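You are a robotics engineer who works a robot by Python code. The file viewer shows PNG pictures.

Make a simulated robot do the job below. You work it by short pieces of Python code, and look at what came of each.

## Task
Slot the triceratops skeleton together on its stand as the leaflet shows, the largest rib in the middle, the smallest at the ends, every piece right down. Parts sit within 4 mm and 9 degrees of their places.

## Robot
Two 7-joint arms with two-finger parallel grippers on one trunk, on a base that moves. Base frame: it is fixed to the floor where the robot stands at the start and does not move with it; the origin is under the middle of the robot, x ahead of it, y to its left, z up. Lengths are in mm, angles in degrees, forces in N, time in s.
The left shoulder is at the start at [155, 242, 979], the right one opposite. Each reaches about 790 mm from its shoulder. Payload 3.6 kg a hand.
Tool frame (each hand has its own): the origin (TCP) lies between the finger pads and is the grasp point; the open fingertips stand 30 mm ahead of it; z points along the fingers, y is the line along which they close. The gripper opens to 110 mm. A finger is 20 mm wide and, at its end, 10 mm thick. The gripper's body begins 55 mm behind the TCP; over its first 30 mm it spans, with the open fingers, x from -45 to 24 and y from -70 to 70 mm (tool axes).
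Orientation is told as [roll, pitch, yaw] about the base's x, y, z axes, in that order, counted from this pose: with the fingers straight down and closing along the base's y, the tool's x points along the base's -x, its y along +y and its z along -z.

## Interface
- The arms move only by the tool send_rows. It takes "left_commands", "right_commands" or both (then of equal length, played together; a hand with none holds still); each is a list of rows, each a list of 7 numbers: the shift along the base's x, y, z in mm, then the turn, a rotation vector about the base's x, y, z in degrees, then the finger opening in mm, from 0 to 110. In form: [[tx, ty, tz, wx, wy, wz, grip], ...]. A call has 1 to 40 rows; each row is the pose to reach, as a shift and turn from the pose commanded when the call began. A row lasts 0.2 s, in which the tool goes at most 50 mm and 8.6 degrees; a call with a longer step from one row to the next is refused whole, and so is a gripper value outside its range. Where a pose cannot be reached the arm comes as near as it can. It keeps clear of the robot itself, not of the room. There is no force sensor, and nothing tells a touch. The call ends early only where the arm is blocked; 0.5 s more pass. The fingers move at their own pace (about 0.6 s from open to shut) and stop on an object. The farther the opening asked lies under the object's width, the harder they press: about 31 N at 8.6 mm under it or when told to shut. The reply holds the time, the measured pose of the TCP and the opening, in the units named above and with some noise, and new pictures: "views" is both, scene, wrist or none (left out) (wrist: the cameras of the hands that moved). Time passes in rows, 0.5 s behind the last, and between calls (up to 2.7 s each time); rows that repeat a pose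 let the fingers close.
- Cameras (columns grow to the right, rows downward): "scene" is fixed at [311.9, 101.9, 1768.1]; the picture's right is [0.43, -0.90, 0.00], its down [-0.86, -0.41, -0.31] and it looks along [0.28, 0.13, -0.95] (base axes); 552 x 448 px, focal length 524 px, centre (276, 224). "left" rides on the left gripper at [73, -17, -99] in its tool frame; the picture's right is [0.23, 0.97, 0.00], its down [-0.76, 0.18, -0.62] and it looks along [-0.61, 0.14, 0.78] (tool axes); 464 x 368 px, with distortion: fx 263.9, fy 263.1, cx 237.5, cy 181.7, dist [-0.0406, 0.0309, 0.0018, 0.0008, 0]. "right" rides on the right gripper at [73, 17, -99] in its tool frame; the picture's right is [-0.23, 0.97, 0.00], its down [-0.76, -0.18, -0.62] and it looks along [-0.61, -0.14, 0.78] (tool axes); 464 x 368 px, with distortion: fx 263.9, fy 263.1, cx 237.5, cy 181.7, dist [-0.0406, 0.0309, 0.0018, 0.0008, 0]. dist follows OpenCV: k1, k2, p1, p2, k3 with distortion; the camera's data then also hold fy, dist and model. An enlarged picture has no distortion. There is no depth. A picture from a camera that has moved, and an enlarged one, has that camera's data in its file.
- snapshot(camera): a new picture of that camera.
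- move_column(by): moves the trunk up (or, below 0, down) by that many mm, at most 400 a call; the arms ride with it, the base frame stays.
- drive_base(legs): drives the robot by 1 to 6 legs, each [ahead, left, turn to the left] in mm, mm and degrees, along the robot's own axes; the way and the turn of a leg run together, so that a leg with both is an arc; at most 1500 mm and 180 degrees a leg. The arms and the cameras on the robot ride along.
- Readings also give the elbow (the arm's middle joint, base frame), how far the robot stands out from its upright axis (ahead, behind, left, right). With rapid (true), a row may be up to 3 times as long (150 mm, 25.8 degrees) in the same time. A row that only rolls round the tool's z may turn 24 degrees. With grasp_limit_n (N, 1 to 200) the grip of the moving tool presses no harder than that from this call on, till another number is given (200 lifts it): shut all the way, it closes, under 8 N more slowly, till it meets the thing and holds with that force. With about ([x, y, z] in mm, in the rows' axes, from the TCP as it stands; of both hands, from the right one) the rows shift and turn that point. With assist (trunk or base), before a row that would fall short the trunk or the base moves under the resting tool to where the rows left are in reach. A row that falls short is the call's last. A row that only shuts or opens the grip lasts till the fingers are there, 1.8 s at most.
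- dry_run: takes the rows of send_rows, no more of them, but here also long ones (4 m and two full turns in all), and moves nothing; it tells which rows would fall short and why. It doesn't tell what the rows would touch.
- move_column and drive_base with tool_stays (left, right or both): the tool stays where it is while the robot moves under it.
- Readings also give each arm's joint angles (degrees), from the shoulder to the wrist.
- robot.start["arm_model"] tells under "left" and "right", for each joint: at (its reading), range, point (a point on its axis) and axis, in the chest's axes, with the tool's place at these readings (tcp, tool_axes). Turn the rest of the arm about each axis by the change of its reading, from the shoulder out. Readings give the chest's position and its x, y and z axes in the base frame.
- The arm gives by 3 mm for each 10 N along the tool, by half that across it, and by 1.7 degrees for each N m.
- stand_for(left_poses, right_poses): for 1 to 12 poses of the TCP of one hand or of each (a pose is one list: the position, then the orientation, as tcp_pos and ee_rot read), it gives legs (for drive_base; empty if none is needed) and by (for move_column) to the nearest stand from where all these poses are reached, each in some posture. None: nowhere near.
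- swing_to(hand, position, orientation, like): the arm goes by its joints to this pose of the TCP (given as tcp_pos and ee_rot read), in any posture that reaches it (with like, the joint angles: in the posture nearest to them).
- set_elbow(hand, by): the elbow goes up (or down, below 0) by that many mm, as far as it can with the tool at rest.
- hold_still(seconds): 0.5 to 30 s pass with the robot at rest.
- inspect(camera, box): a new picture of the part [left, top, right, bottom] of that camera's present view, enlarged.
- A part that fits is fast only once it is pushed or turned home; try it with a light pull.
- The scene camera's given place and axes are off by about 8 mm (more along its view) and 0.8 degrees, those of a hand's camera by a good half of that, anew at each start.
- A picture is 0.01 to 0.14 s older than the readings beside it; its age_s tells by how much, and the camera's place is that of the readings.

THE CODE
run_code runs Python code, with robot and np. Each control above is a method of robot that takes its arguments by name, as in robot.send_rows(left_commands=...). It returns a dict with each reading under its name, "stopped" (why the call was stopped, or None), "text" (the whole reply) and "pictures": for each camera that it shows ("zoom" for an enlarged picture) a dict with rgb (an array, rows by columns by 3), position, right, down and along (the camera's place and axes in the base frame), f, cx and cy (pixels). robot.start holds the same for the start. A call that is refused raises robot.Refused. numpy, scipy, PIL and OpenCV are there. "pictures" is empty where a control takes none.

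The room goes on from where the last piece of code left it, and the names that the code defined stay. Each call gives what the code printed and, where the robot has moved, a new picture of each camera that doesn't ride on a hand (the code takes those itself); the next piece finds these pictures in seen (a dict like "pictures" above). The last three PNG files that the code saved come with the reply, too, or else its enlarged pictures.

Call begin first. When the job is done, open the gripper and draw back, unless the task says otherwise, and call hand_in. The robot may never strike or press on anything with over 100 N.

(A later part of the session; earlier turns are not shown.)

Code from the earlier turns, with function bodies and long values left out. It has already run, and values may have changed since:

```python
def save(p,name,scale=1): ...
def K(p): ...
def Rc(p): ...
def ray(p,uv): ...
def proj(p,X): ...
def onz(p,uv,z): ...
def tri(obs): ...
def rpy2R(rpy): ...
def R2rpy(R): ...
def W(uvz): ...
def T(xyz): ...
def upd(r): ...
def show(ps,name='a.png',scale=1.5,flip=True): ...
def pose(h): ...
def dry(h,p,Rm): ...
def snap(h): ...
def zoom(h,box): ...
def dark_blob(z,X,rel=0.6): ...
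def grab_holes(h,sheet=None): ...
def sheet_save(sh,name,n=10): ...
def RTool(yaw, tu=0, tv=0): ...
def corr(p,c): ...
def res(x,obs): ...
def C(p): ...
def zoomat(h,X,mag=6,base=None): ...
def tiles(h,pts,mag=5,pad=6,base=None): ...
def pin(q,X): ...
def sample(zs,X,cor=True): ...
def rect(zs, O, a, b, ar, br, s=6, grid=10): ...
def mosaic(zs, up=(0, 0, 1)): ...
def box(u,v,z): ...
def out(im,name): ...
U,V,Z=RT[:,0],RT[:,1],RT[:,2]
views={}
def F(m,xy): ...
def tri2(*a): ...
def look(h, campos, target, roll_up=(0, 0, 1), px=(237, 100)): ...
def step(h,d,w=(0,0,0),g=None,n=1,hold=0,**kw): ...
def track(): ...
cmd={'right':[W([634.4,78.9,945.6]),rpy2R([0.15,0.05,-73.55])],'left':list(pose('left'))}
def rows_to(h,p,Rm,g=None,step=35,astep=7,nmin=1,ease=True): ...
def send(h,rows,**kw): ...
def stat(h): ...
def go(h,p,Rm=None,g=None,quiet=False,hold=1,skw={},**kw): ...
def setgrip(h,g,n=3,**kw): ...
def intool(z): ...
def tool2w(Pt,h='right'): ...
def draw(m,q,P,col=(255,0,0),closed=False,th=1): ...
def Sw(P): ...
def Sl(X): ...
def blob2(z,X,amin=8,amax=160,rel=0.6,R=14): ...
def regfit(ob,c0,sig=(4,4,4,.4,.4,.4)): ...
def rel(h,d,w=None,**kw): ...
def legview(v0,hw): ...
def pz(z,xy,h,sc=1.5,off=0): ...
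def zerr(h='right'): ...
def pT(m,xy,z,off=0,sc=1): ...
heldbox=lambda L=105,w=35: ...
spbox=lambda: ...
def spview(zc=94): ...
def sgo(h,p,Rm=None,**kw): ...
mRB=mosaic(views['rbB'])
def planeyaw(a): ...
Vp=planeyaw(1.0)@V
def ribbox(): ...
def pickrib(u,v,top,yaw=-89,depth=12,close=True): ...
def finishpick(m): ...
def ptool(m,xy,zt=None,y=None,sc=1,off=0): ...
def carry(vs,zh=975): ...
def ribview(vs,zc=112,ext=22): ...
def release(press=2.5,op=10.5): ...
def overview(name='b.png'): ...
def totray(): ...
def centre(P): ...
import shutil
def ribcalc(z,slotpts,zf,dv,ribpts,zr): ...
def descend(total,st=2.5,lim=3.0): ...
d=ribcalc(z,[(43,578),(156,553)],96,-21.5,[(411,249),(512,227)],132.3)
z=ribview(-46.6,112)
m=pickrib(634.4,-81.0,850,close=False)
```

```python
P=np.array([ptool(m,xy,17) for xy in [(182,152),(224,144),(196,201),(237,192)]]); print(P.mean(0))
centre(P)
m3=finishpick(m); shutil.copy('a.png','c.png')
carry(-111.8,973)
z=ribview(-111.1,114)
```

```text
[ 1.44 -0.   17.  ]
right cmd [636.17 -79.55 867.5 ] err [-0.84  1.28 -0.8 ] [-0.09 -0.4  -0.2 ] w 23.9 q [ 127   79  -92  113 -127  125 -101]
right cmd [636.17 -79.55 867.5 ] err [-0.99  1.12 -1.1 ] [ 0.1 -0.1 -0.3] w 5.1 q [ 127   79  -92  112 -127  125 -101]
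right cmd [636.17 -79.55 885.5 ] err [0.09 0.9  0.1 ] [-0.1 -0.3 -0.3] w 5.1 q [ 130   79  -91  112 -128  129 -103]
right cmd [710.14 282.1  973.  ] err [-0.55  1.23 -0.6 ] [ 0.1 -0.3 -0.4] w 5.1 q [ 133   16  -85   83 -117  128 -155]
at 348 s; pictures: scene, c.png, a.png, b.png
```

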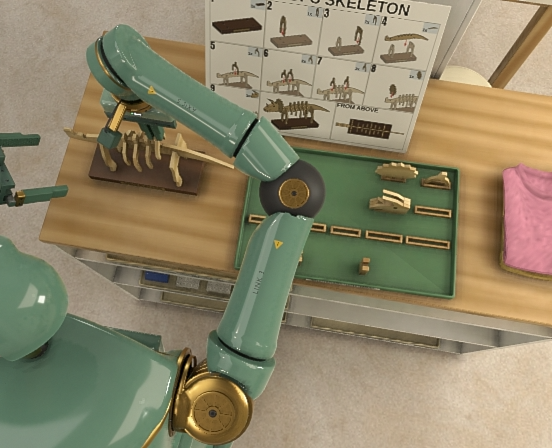

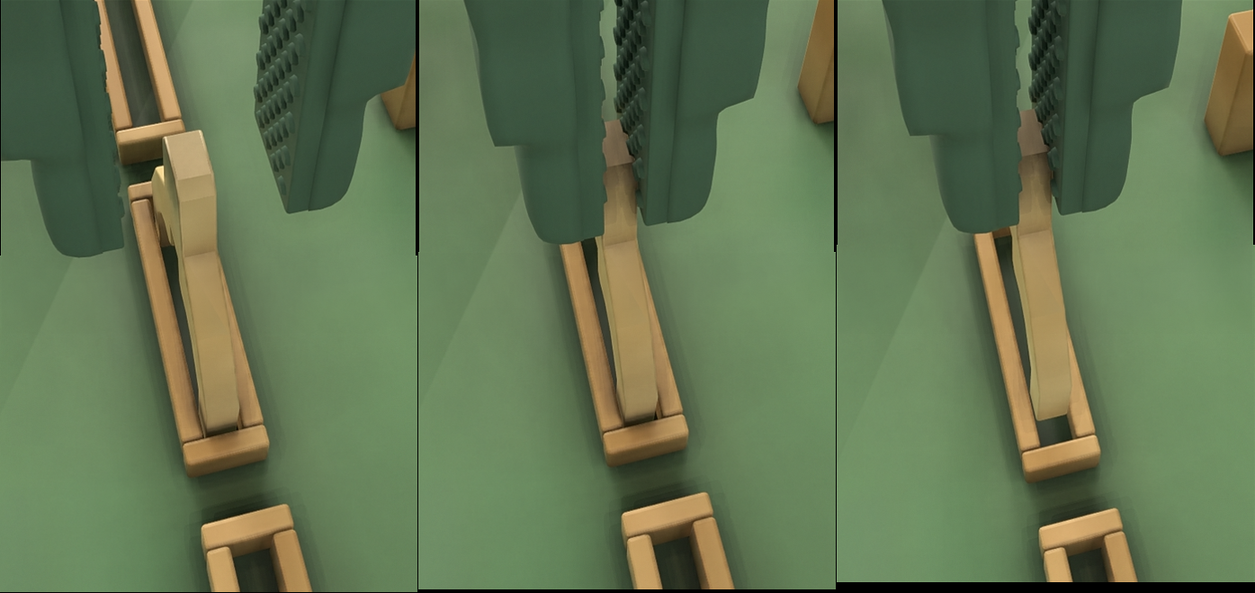

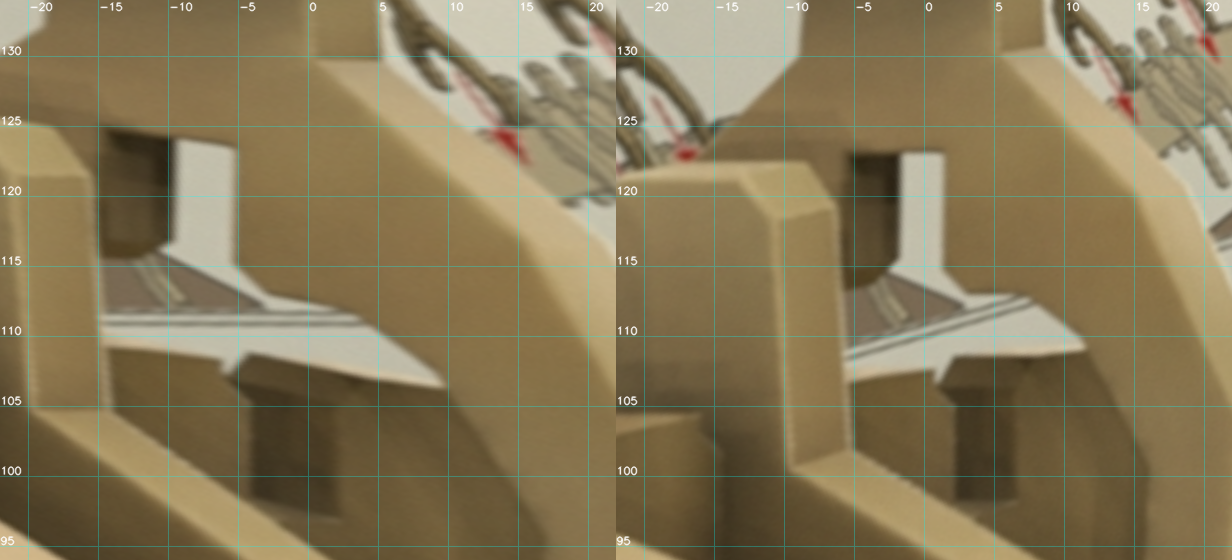

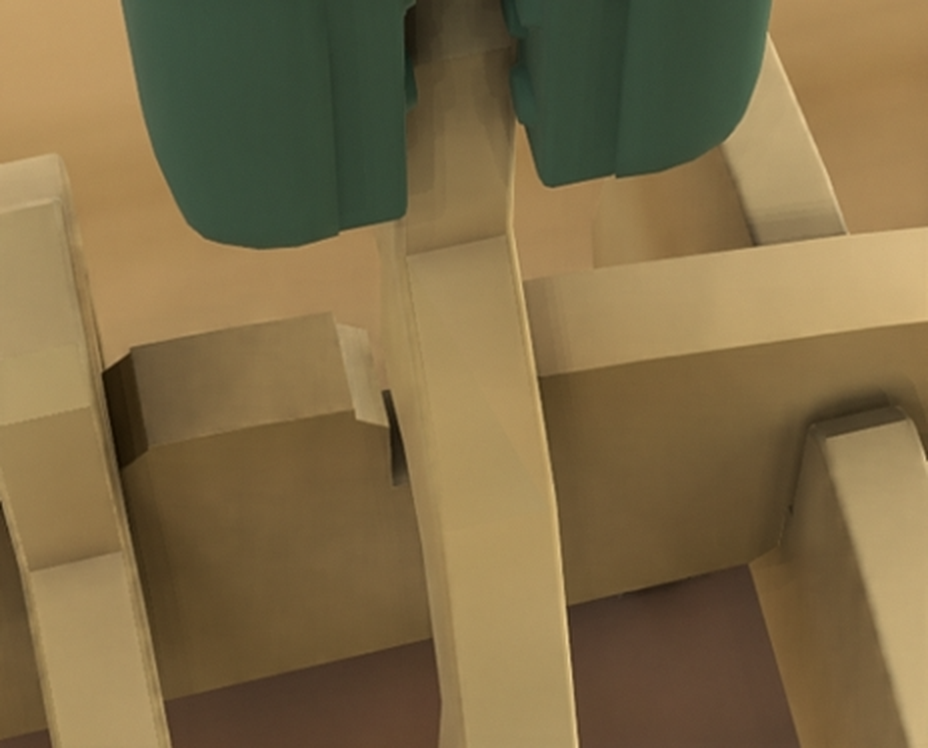

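```python
d=ribcalc(z,[(394,486)],97.2,-3.25,[(407,256),(507,235)],130.2)
assert np.abs(d).max()<2.5
rel('right',[-d[0],-d[1],-3],step=2,hold=2)
z=ribview(-111.1,114)
```

```text
slot [  -0.37 -110.65   97.2 ] rib [   0.79 -110.84  130.2 ] offset [ 1.17 -0.2 ]
right cmd [708.98 282.31 970.  ] err [0.32 1.1  1.  ] [ 0.1 -0.3 -0.4] w 5.1 q [ 133   16  -85   84 -117  128 -155]
at 350 s; pictures: scene, a.png, b.png
```

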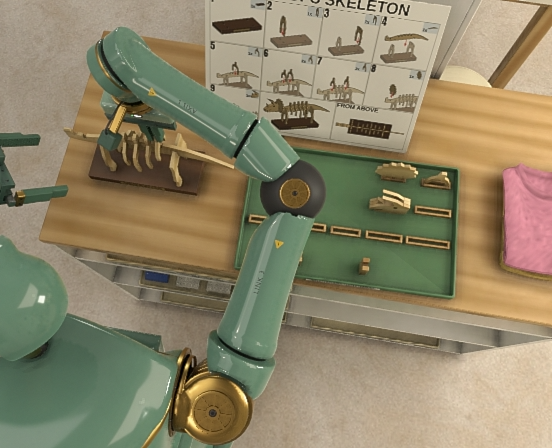

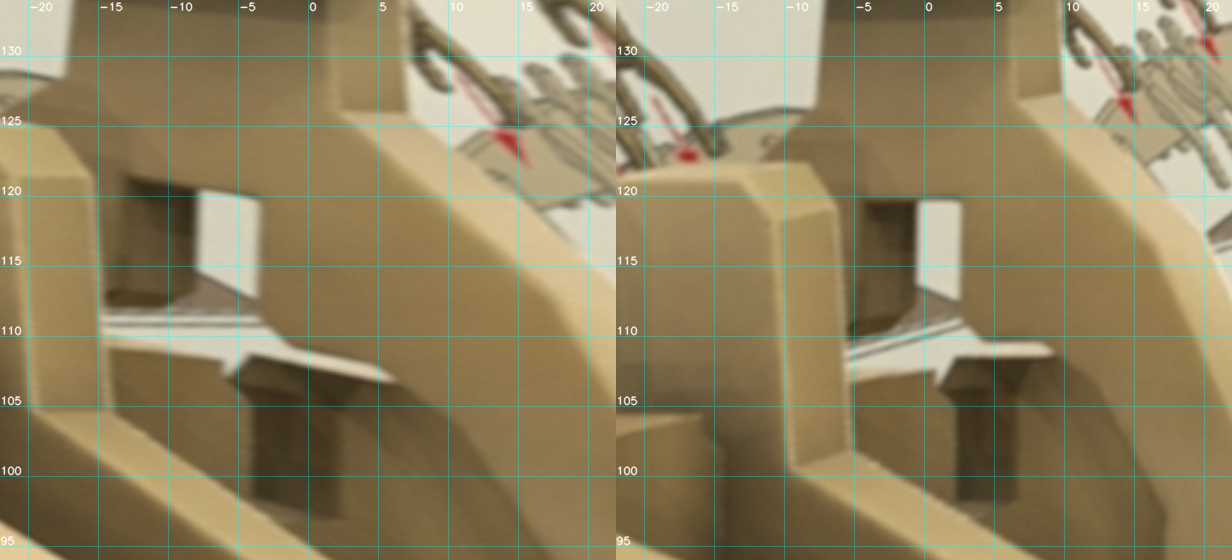

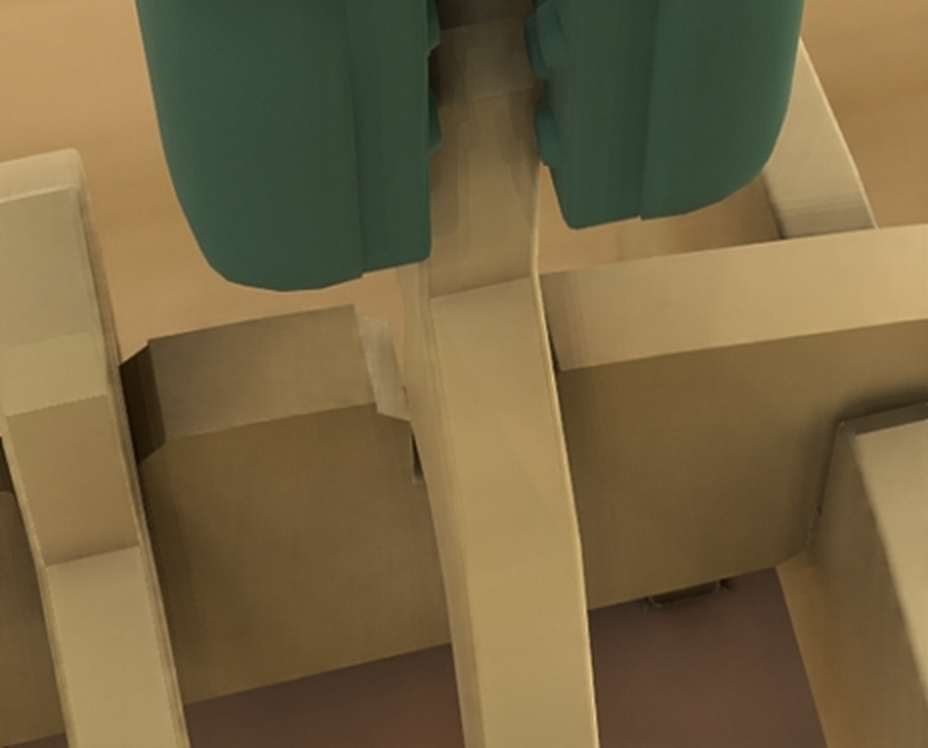

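```python
descend(26)
z=ribview(-111.1,110)
```

```text
down 25.0 z errors [-0.2, -1.0, -0.6, -0.5, 0.2, 0.3, -0.9, -0.5, 0.1, 4.2]
right cmd [708.98 282.31 945.  ] err [-0.5   1.14  4.2 ] [ 0.1 -0.4 -0.4] w 5.1 q [ 130   17  -85   86 -118  125 -152]
at 361 s; pictures: scene, a.png, b.png
```

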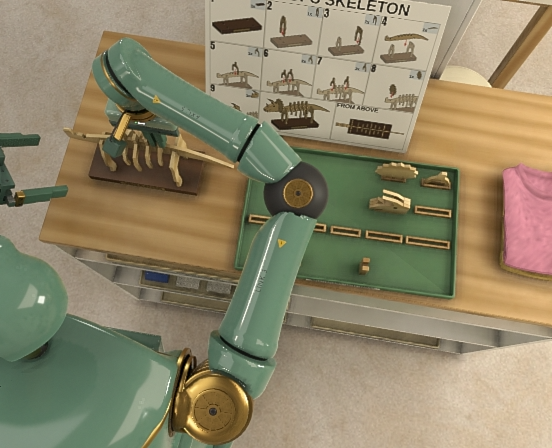

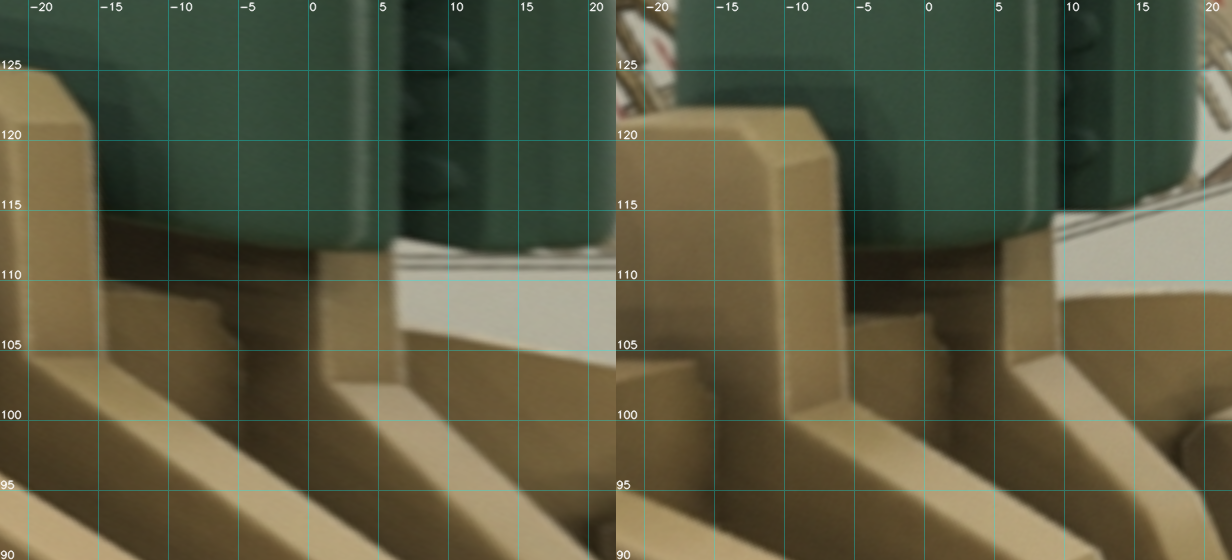

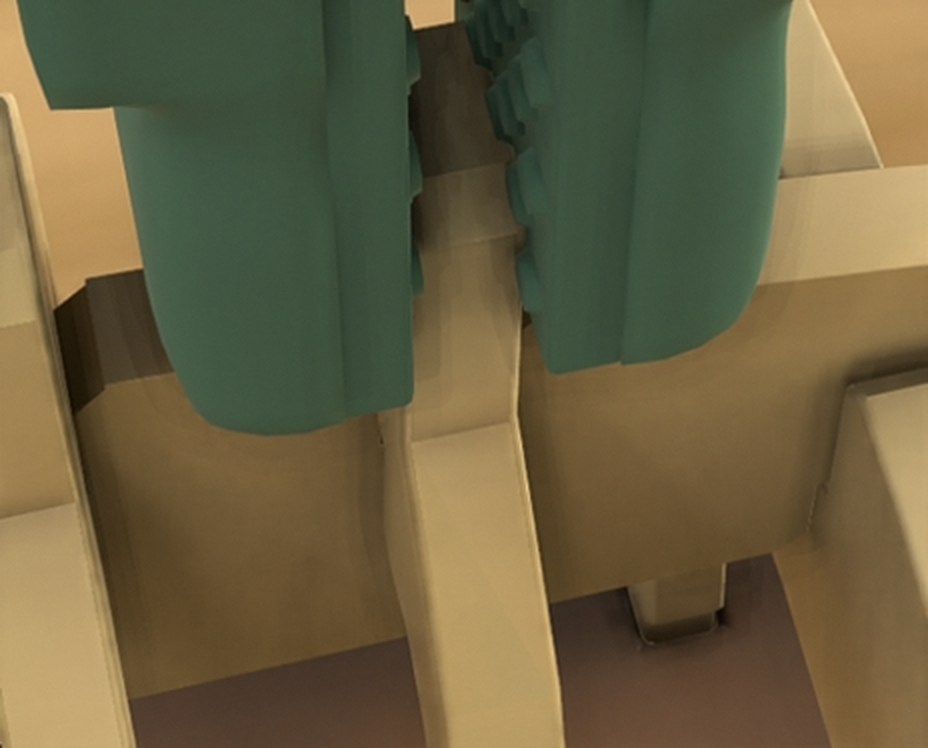

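```python
release(1.5)
overview()
totray()
for n,a,b in [('r5',(50,627),(129,612)),('r5far',(121,358),(160,352)),('r4',(369,603),(449,587)),('r3',(713,597),(788,579)),('r3far',(642,243),(675,237))]:
    print(n,pT(mRB,a,796),pT(mRB,b,796))
print(dry('right',W([766,-250,900]),RTool(-89)))
```

```text
right cmd [708.98 282.31 943.5 ] err [-0.16  1.25  5.5 ] [ 0.1 -0.4 -0.4] w 5.1 q [ 130   17  -85   86 -118  125 -152]
right cmd [708.98 282.31 948.3 ] err [ 0.56  1.55 -0.1 ] [ 0.1 -0.2 -0.4] w 5.1 q [ 130   17  -85   86 -117  125 -152]
right cmd [708.98 282.31 948.3 ] err [0.25 1.54 0.4 ] [ 0.1 -0.2 -0.4] w 10.9 q [ 130   17  -85   86 -117  125 -152]
r5 [ 768.29 -224.01  796.  ] [ 754.05 -223.55  796.  ]
r5far [ 763.04 -277.61  796.  ] [ 754.78 -277.25  796.  ]
r4 [ 709.3  -215.45  796.  ] [ 694.18 -215.06  796.  ]
r3 [ 644.63 -202.5   796.  ] [ 629.75 -202.55  796.  ]
r3far [ 645.89 -281.69  796.  ] [ 637.91 -281.62  796.  ]
every row is in reach
at 371 s; pictures: scene, b.png
```

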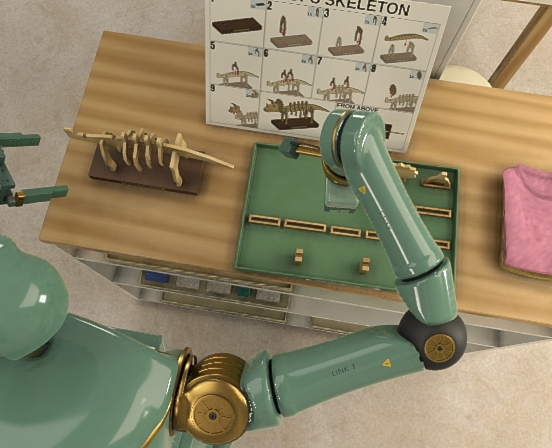

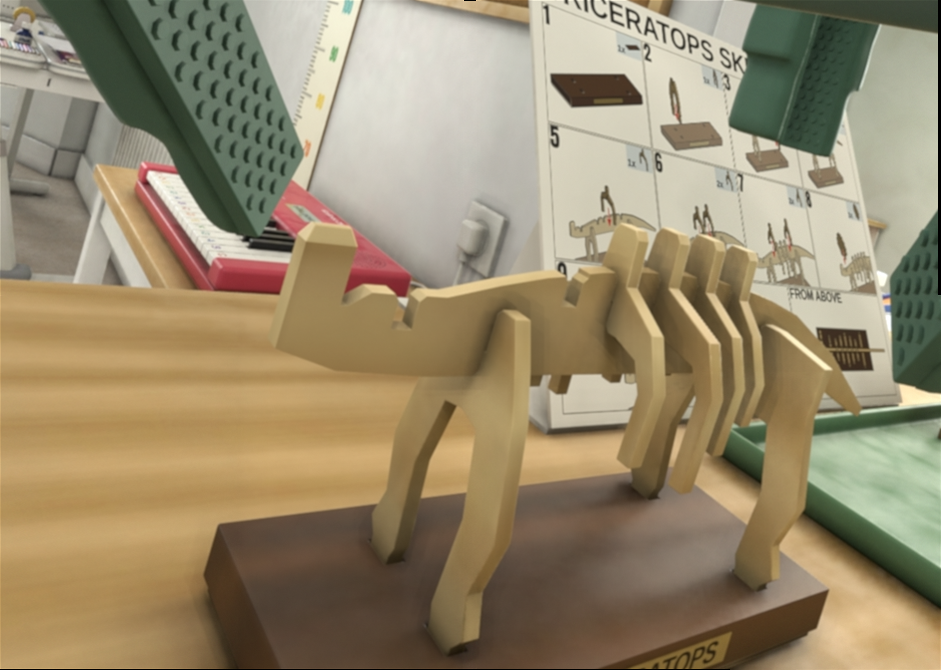

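```python
sgo('right',W([700,-190,935]),RTool(-80),g=80,quiet=True)
upd(robot.hold_still(seconds=0.5))
views['frA']=tiles('right',box([690,770],[-215,-110],[785,870]),4)
mFA=mosaic(views['frA']); print(mFA['rgb'].shape); out(mFA['rgb'][::-1,::-1],'b.png')
sgo('right',W([750,-245,915]),RTool(-89),g=24,quiet=True)
m=pickrib(762,-248.6,850,close=False)
```

```text
(635, 720, 3)
right cmd [ 762.8 -248.6  889.5] err [0.41 1.36 0.  ] [-0.1 -0.  -0.2] w 23.9 q [ 128   56  -98   43 -131  124 -148]
right cmd [ 762.8 -248.6  867.5] err [ 0.35  1.16 -0.5 ] [-0.1 -0.  -0.2] w 23.9 q [ 125   57  -96   45 -130  121 -145]
at 377 s; pictures: scene, b.png, a.png
```

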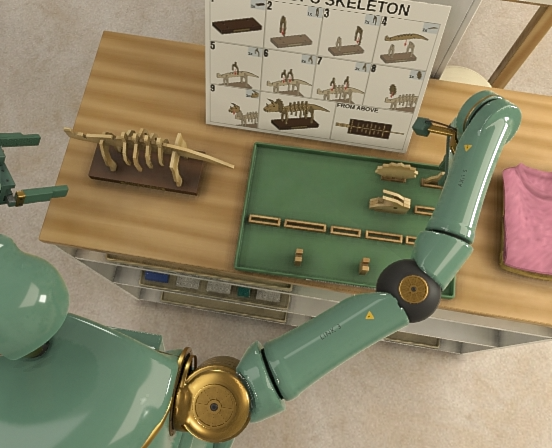

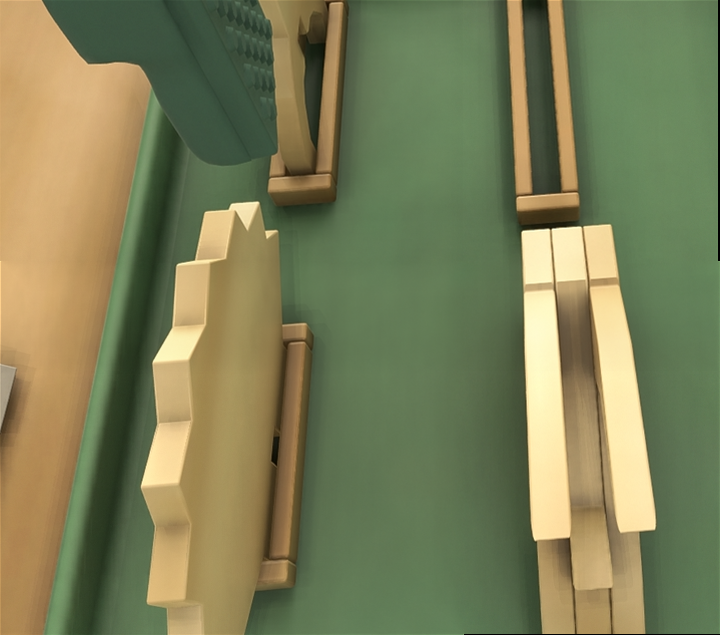

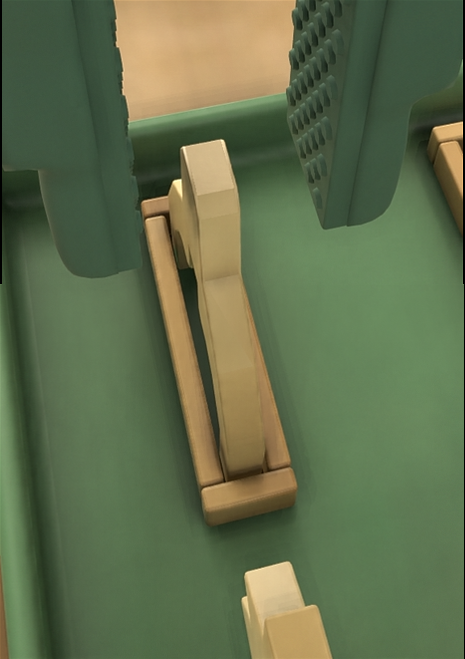

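```python
P=np.array([ptool(m,xy,17) for xy in [(182,147),(224,139),(194,195),(236,188)]]); print(P.mean(0))
centre(P)
m3=finishpick(m); shutil.copy('a.png','c.png')
sgo('right',cmd['right'][0]+W([-15,0,45]),step=20,quiet=True)
carry(-25.8,972)
z=ribview(-25.1,113)
```

```text
[ 1.74  0.72 17.  ]
right cmd [ 764.49 -246.84  867.5 ] err [0.66 1.21 0.  ] [-0.1 -0.  -0.2] w 23.9 q [ 125   57  -96   45 -130  121 -145]
right cmd [ 764.49 -246.84  867.5 ] err [0.16 0.94 0.1 ] [-0.1  0.1 -0.2] w 4.6 q [ 125   57  -96   45 -130  121 -145]
right cmd [ 764.49 -246.84  885.5 ] err [-0.92 -0.62 -1.2 ] [-0.1 -0.  -0.2] w 4.6 q [ 128   56  -98   43 -131  124 -147]
right cmd [711.05 368.1  972.  ] err [1.06 1.89 1.1 ] [ 0.3   0.09 -0.3 ] w 4.6 q [ 134    1  -86   68 -115  126 -153]
at 392 s; pictures: scene, c.png, a.png, b.png
```

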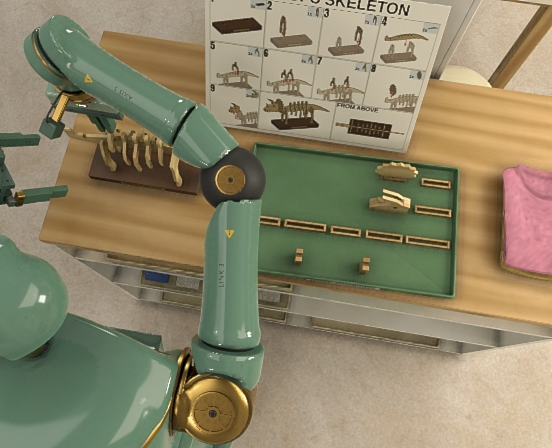

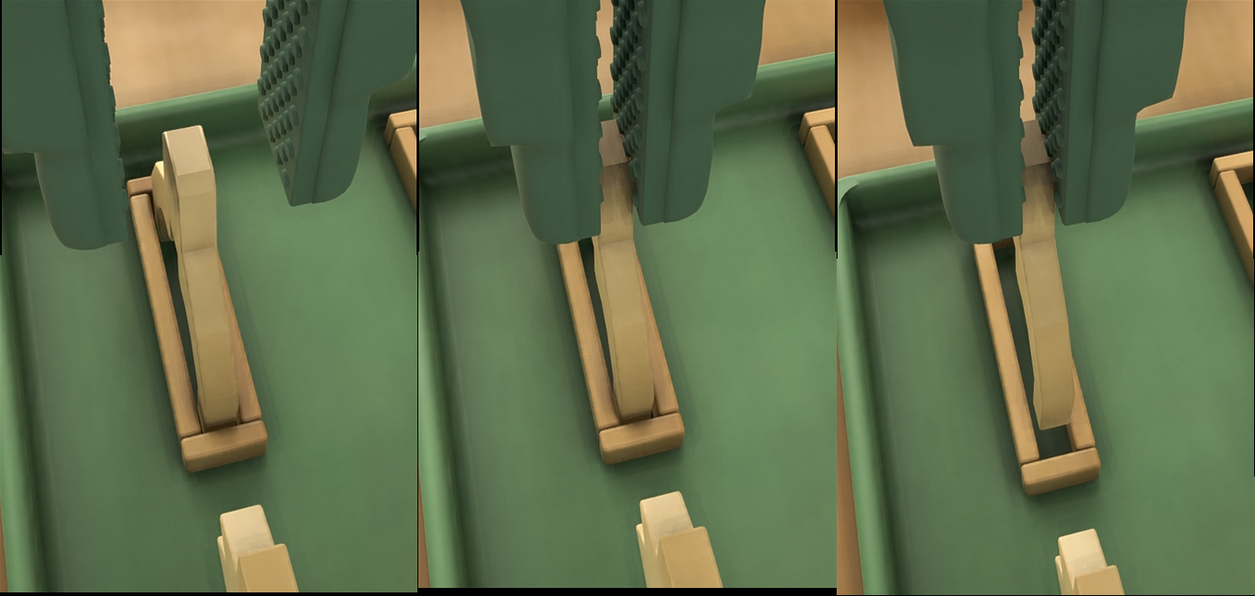

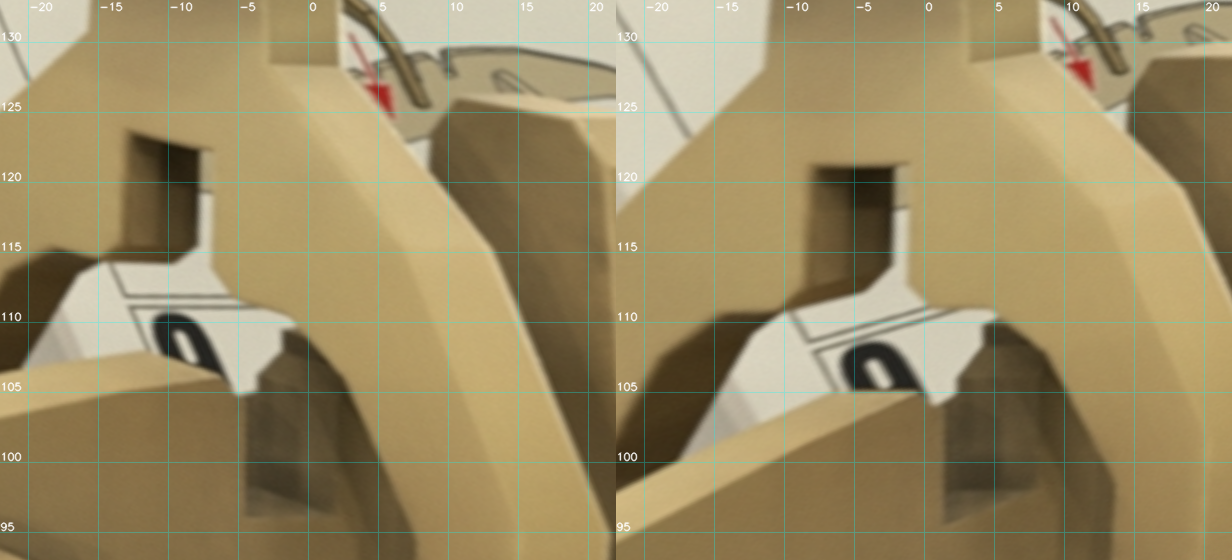

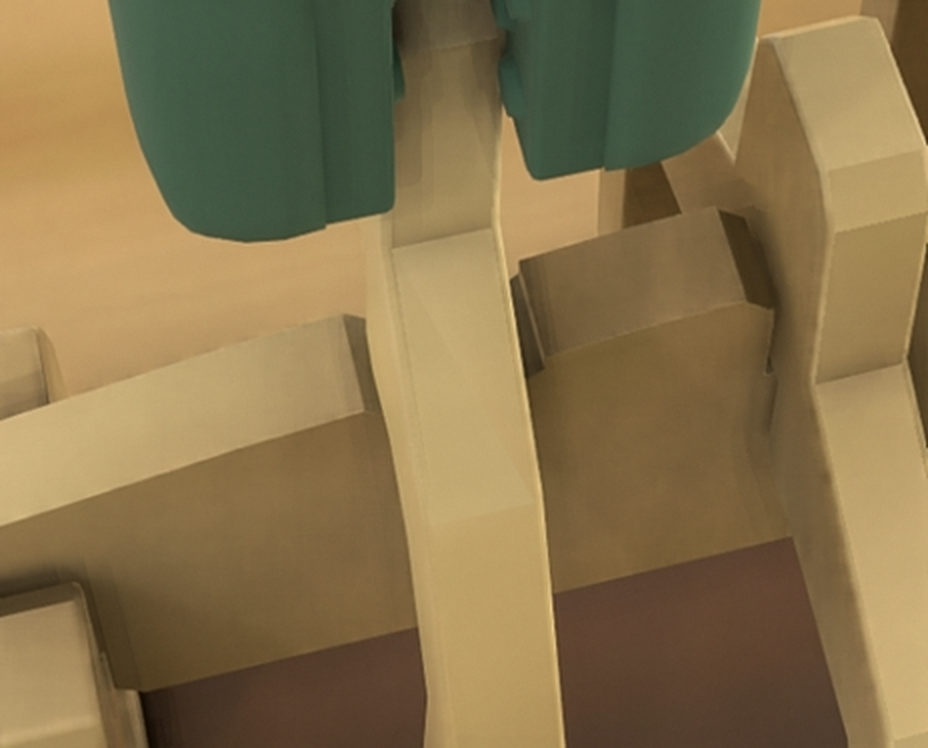

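```python
print((pz(z,(362,413),106.2,2)+pz(z,(545,362),107.3,2))/2+[3,0,0])
d=ribcalc(z,[(768,373)],98.8,18.25,[(393,249),(493,228)],128.6)
assert np.abs(d).max()<2.8
rel('right',[-d[0],-d[1],-2.5],step=2,hold=2)
z=ribview(-25.1,113)
```

```text
[ -0.05 -24.97 106.75]
slot [ -0.03 -25.24  98.8 ] rib [  1.69 -24.16 128.6 ] offset [1.72 1.09]
right cmd [709.32 367.03 969.5 ] err [1.12 0.85 0.3 ] [ 0.3   0.09 -0.4 ] w 4.6 q [ 134    1  -86   69 -115  126 -153]
at 393 s; pictures: scene, a.png, b.png
```

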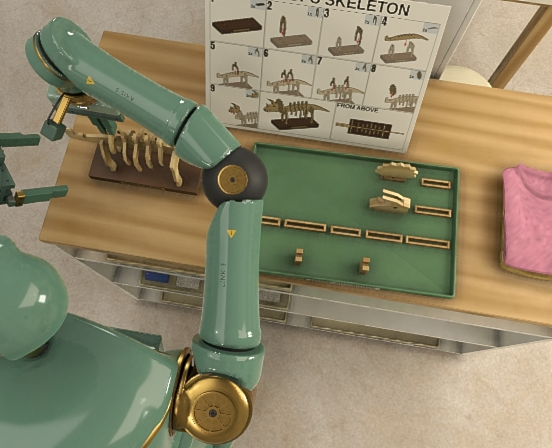

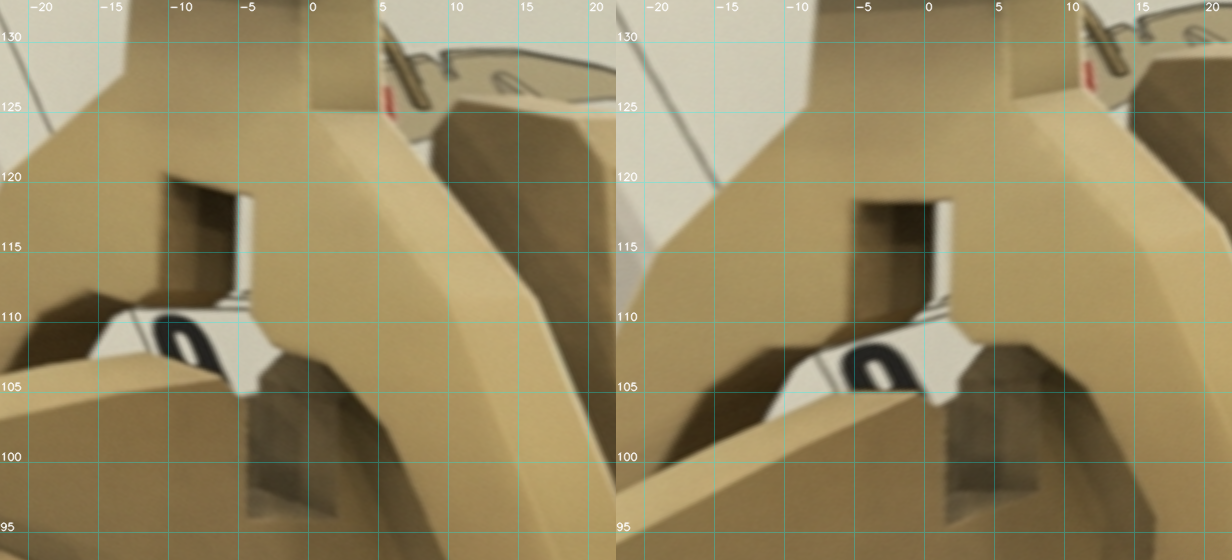

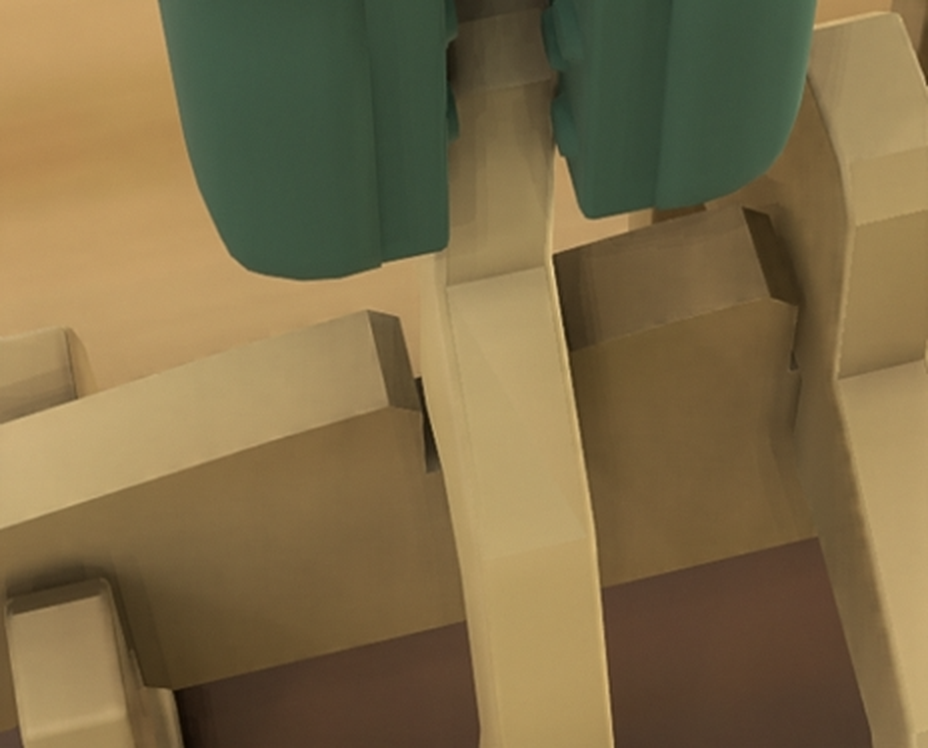

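```python
descend(26)
z=ribview(-25.1,110)
```

```text
down 26.0 z errors [0.0, -1.2, 0.2, -0.7, -0.5, -0.3, 0.3, 1.5, 0.4, 2.7, 3.6]
right cmd [709.32 367.03 943.5 ] err [-0.31  0.96  3.6 ] [ 0.4  -0.01 -0.4 ] w 4.6 q [ 131    2  -86   72 -115  123 -150]
at 405 s; pictures: scene, a.png, b.png
```

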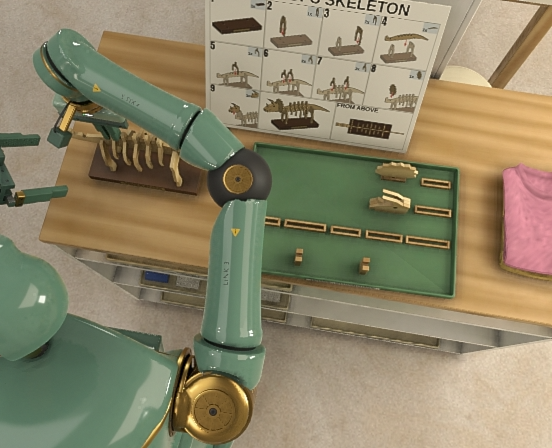

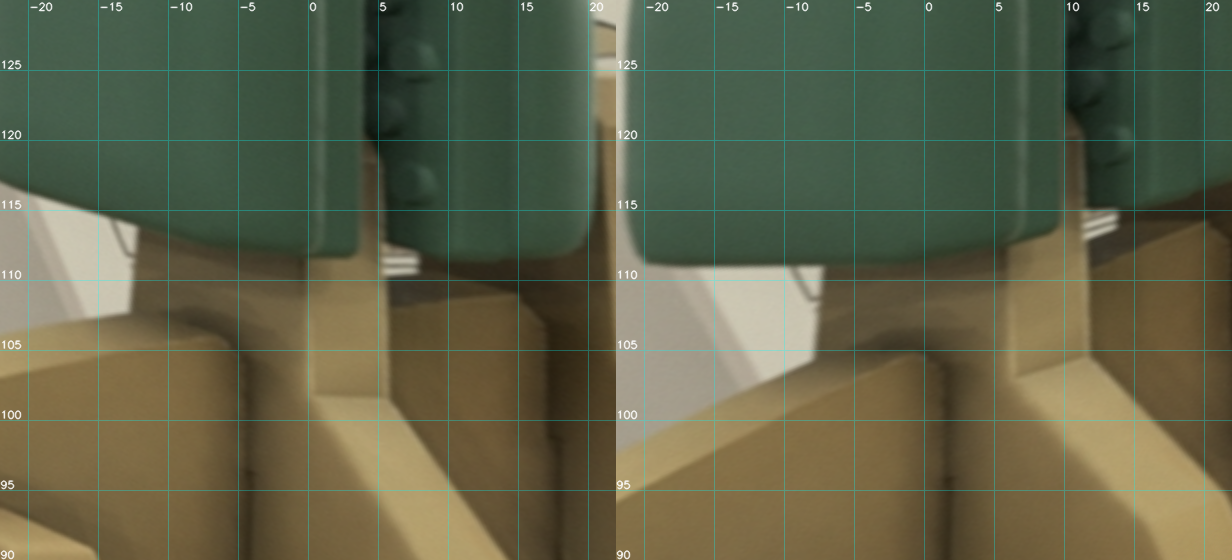

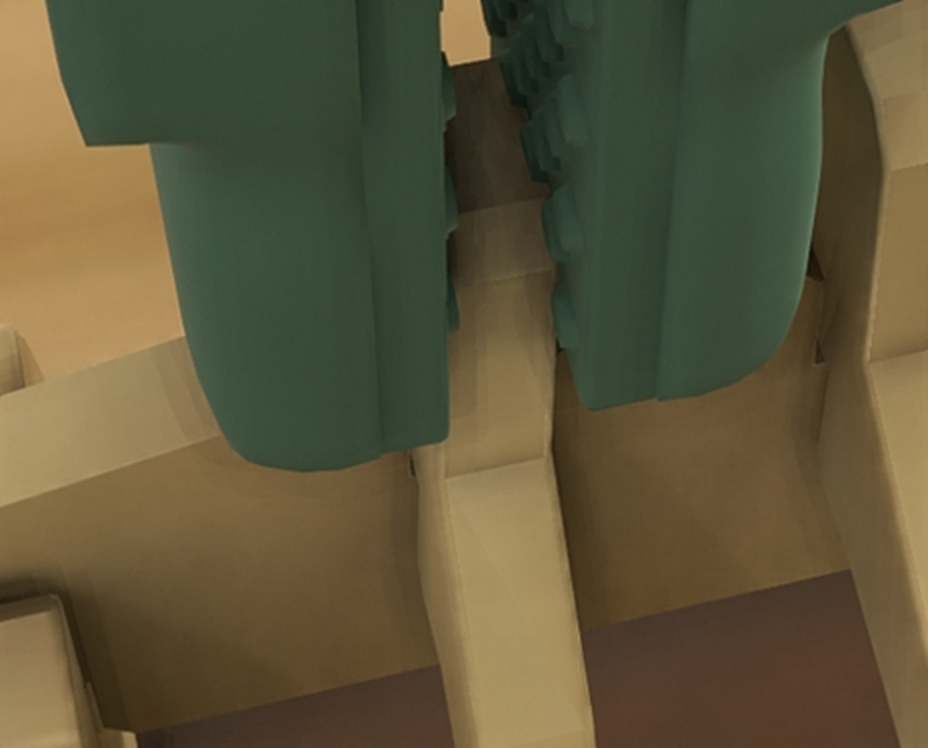

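```python
release(1.5)
overview('c.png')
totray()
sgo('right',W([670,-120,940]),RTool(-45),g=110)
upd(robot.hold_still(seconds=0.5))
views['frB']=tiles('right',box([690,770],[-215,-110],[785,870]),4)
mFB=mosaic(views['frB']); print(mFB['rgb'].shape); out(mFB['rgb'][::-1,::-1],'b.png')
```

```text
right cmd [709.32 367.03 942.  ] err [-0.91  1.03  4.9 ] [ 0.4  -0.11 -0.4 ] w 4.6 q [ 131    2  -86   73 -116  123 -149]
right cmd [709.32 367.03 946.2 ] err [0.26 1.1  0.8 ] [ 0.4   0.09 -0.3 ] w 4.6 q [ 131    2  -86   72 -115  123 -150]
right cmd [709.32 367.03 946.2 ] err [-0.02  0.87 -0.3 ] [0.3 0.1 0.1] w 11.0 q [ 131    2  -87   72 -115  123 -150]
right cmd [ 670. -120.  940.] err [1.01 0.92 0.4 ] [ 0.21 -0.07 -0.2 ] w 109.6 q [ 145   72 -103   95 -130  137 -164]
(700, 658, 3)
at 419 s; pictures: scene, c.png, b.png
```

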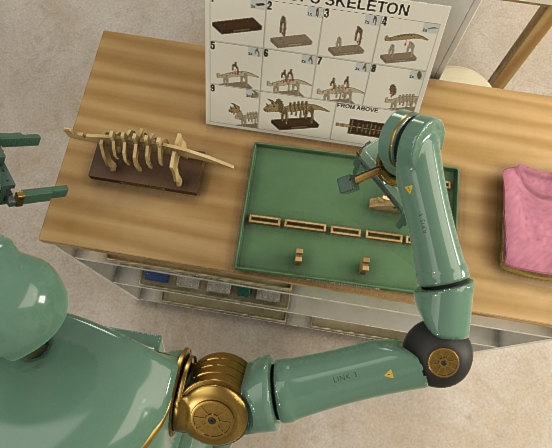

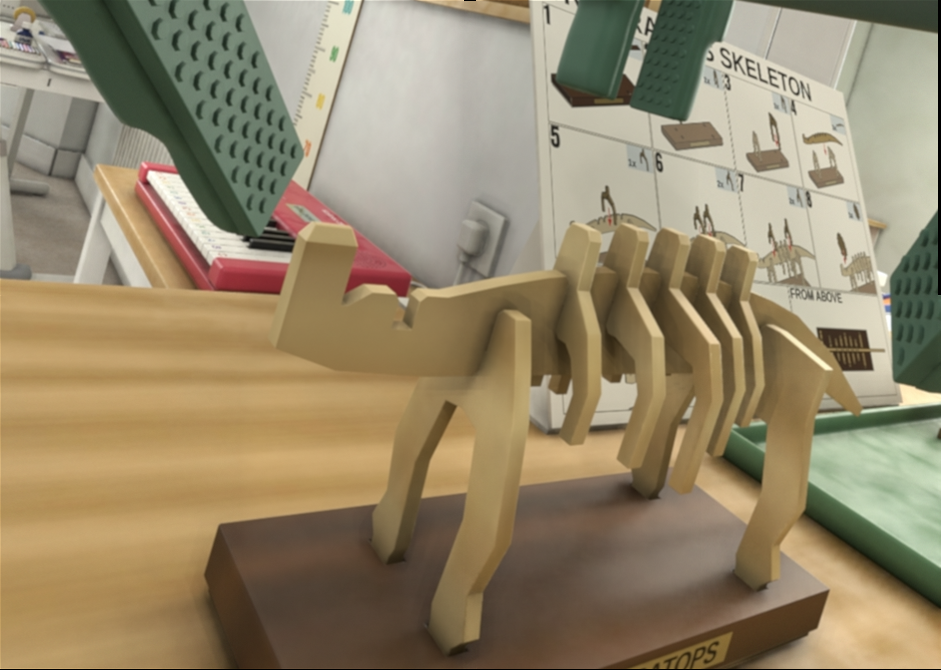

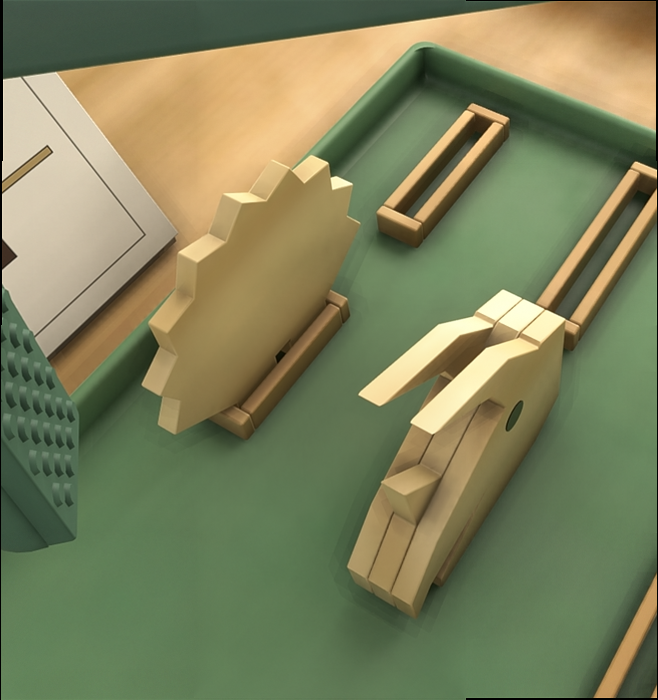

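```python
for n,a,b in [('f',(278,231),(360,222)),('f',(259,202),(353,186)),('f',(235,211),(328,163)),('f',(210,262),(290,167)),('f',(190,360),(241,202)),('f',(181,485),(197,262)),('f',(185,603),(165,330)),('sk back far',(522,230),(503,290)),('sk back near',(611,225),(566,319)),('horn far',(533,539),(359,394)),('horn near',(656,529),(433,434))]:
    print(n,tri2(mFA,a,mFB,b))
a=rect(views['frB'],W([759.5,-165,0]),-Vp,Z,(-55,55),(780,875),6)
b=rect(views['rbA'],W([689.5,-165,0]),-Vp,Z,(-55,55),(780,875),6)
out(np.hstack([a,b]),'a.png')
```

```text
f (array([ 764.95, -203.83,  808.01]), [0.25, 0.25])
f (array([ 765.9 , -204.57,  822.32]), [0.4, 0.4])
f (array([ 765.  , -195.47,  840.25]), [0.27, 0.27])
f (array([ 764.54, -181.74,  851.4 ]), [0.19, 0.19])
f (array([ 763.83, -164.01,  856.11]), [0.33, 0.33])
f (array([ 763.26, -146.73,  852.58]), [0.19, 0.19])
f (array([ 762.73, -132.27,  843.73]), [0.1, 0.1])
sk back far (array([ 710.52, -194.07,  824.79]), [0.43, 0.43])
sk back near (array([ 692.16, -193.67,  825.98]), [0.26, 0.26])
horn far (array([ 709.13, -135.54,  858.02]), [0.15, 0.15])
horn near (array([ 691.22, -135.53,  858.72]), [0.22, 0.22])
at 419 s; pictures: a.png
```

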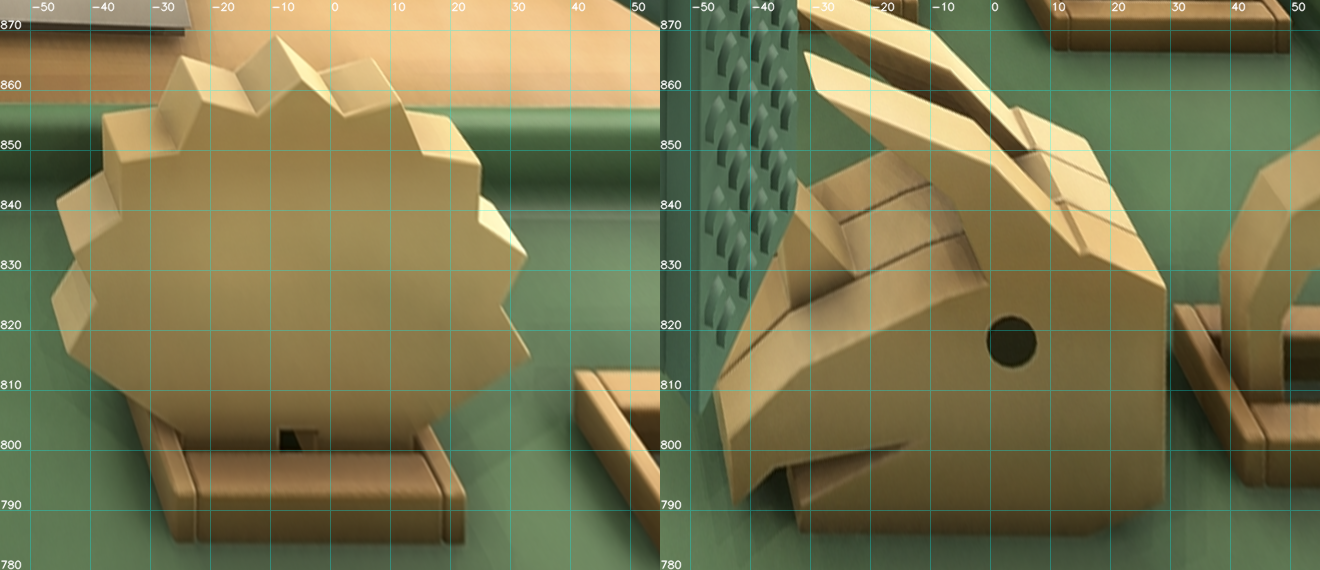

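```python
sgo('right',W([750,-160,925]),RTool(-88.7),g=26)
sgo('right',W([767,-164,900]),RTool(-88.7),g=26)
upd(robot.hold_still(seconds=0.5))
m=mosaic(tiles('right',box([755,778],[-205,-120],[790,860]),4)); print(m['rgb'].shape); show([m],'a.png',1)
```

```text
right cmd [ 750. -160.  925.] err [1.56 0.89 0.4 ] [-0.   0.2 -0. ] w 26.2 q [ 134   60  -98   68 -132  132 -132]
right cmd [ 767. -164.  900.] err [ 0.94  1.4  -0.2 ] [-0.   0.1  0.1] w 26.2 q [ 130   58  -96   63 -130  126 -131]
(691, 465, 3)
at 423 s; pictures: scene, a.png
```

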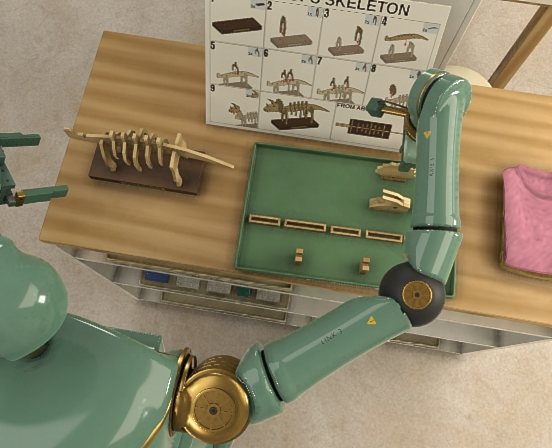

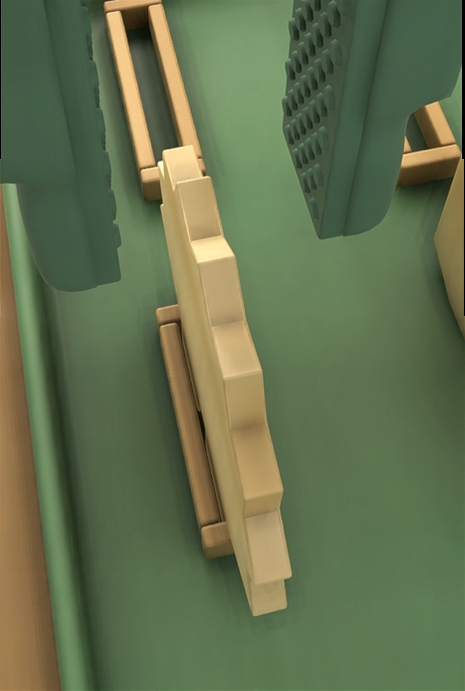

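```python
Q=[np.mean([ptool(m,a,zt),ptool(m,b,zt)],0) for a,b,zt in [((163,151),(192,146),58),((176,182),(209,177),48),((198,263),(234,256),44),((223,378),(261,370),48),((244,504),(283,492),58)]]
print(np.array(Q))
centre([Q[2]])
go('right',cmd['right'][0]*[1,1,0]+[0,0,863],step=10)
frbox=lambda: tool2w([[-40,-14,40],[40,14,40],[-10,-14,0],[10,14,0],[40,-14,80],[40,14,80]])
m=mosaic(tiles('right',frbox(),4))
setgrip('right',0,n=5)
m2=mosaic(tiles('right',frbox(),4))
go('right',cmd['right'][0]+[0,0,18],step=5)
m3=mosaic(tiles('right',frbox(),4))
show([m,m2,m3],'a.png',0.9)
```

```text
[[-30.62  -2.15  58.  ]
 [-17.38  -2.26  48.  ]
 [ -0.02  -2.26  44.  ]
 [ 16.97  -2.23  48.  ]
 [ 31.95  -1.93  58.  ]]
right cmd [ 765.74 -164.05  900.  ] err [-0.4   0.03 -0.6 ] [-0.   0.1  0.1] w 26.2 q [ 130   58  -96   64 -130  127 -131]
right cmd [ 765.74 -164.05  863.  ] err [ 0.23  0.78 -0.4 ] [-0.   0.1  0.1] w 26.2 q [ 124   60  -94   66 -128  121 -126]
right cmd [ 765.74 -164.05  863.  ] err [-0.04  0.55 -0.2 ] [-0.   0.1  0.1] w 5.0 q [ 124   60  -94   66 -128  121 -126]
right cmd [ 765.74 -164.05  881.  ] err [-0.98  1.24  0.4 ] [-0.   0.1  0.1] w 5.0 q [ 127   59  -95   65 -129  124 -128]
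at 428 s; pictures: scene, a.png
```

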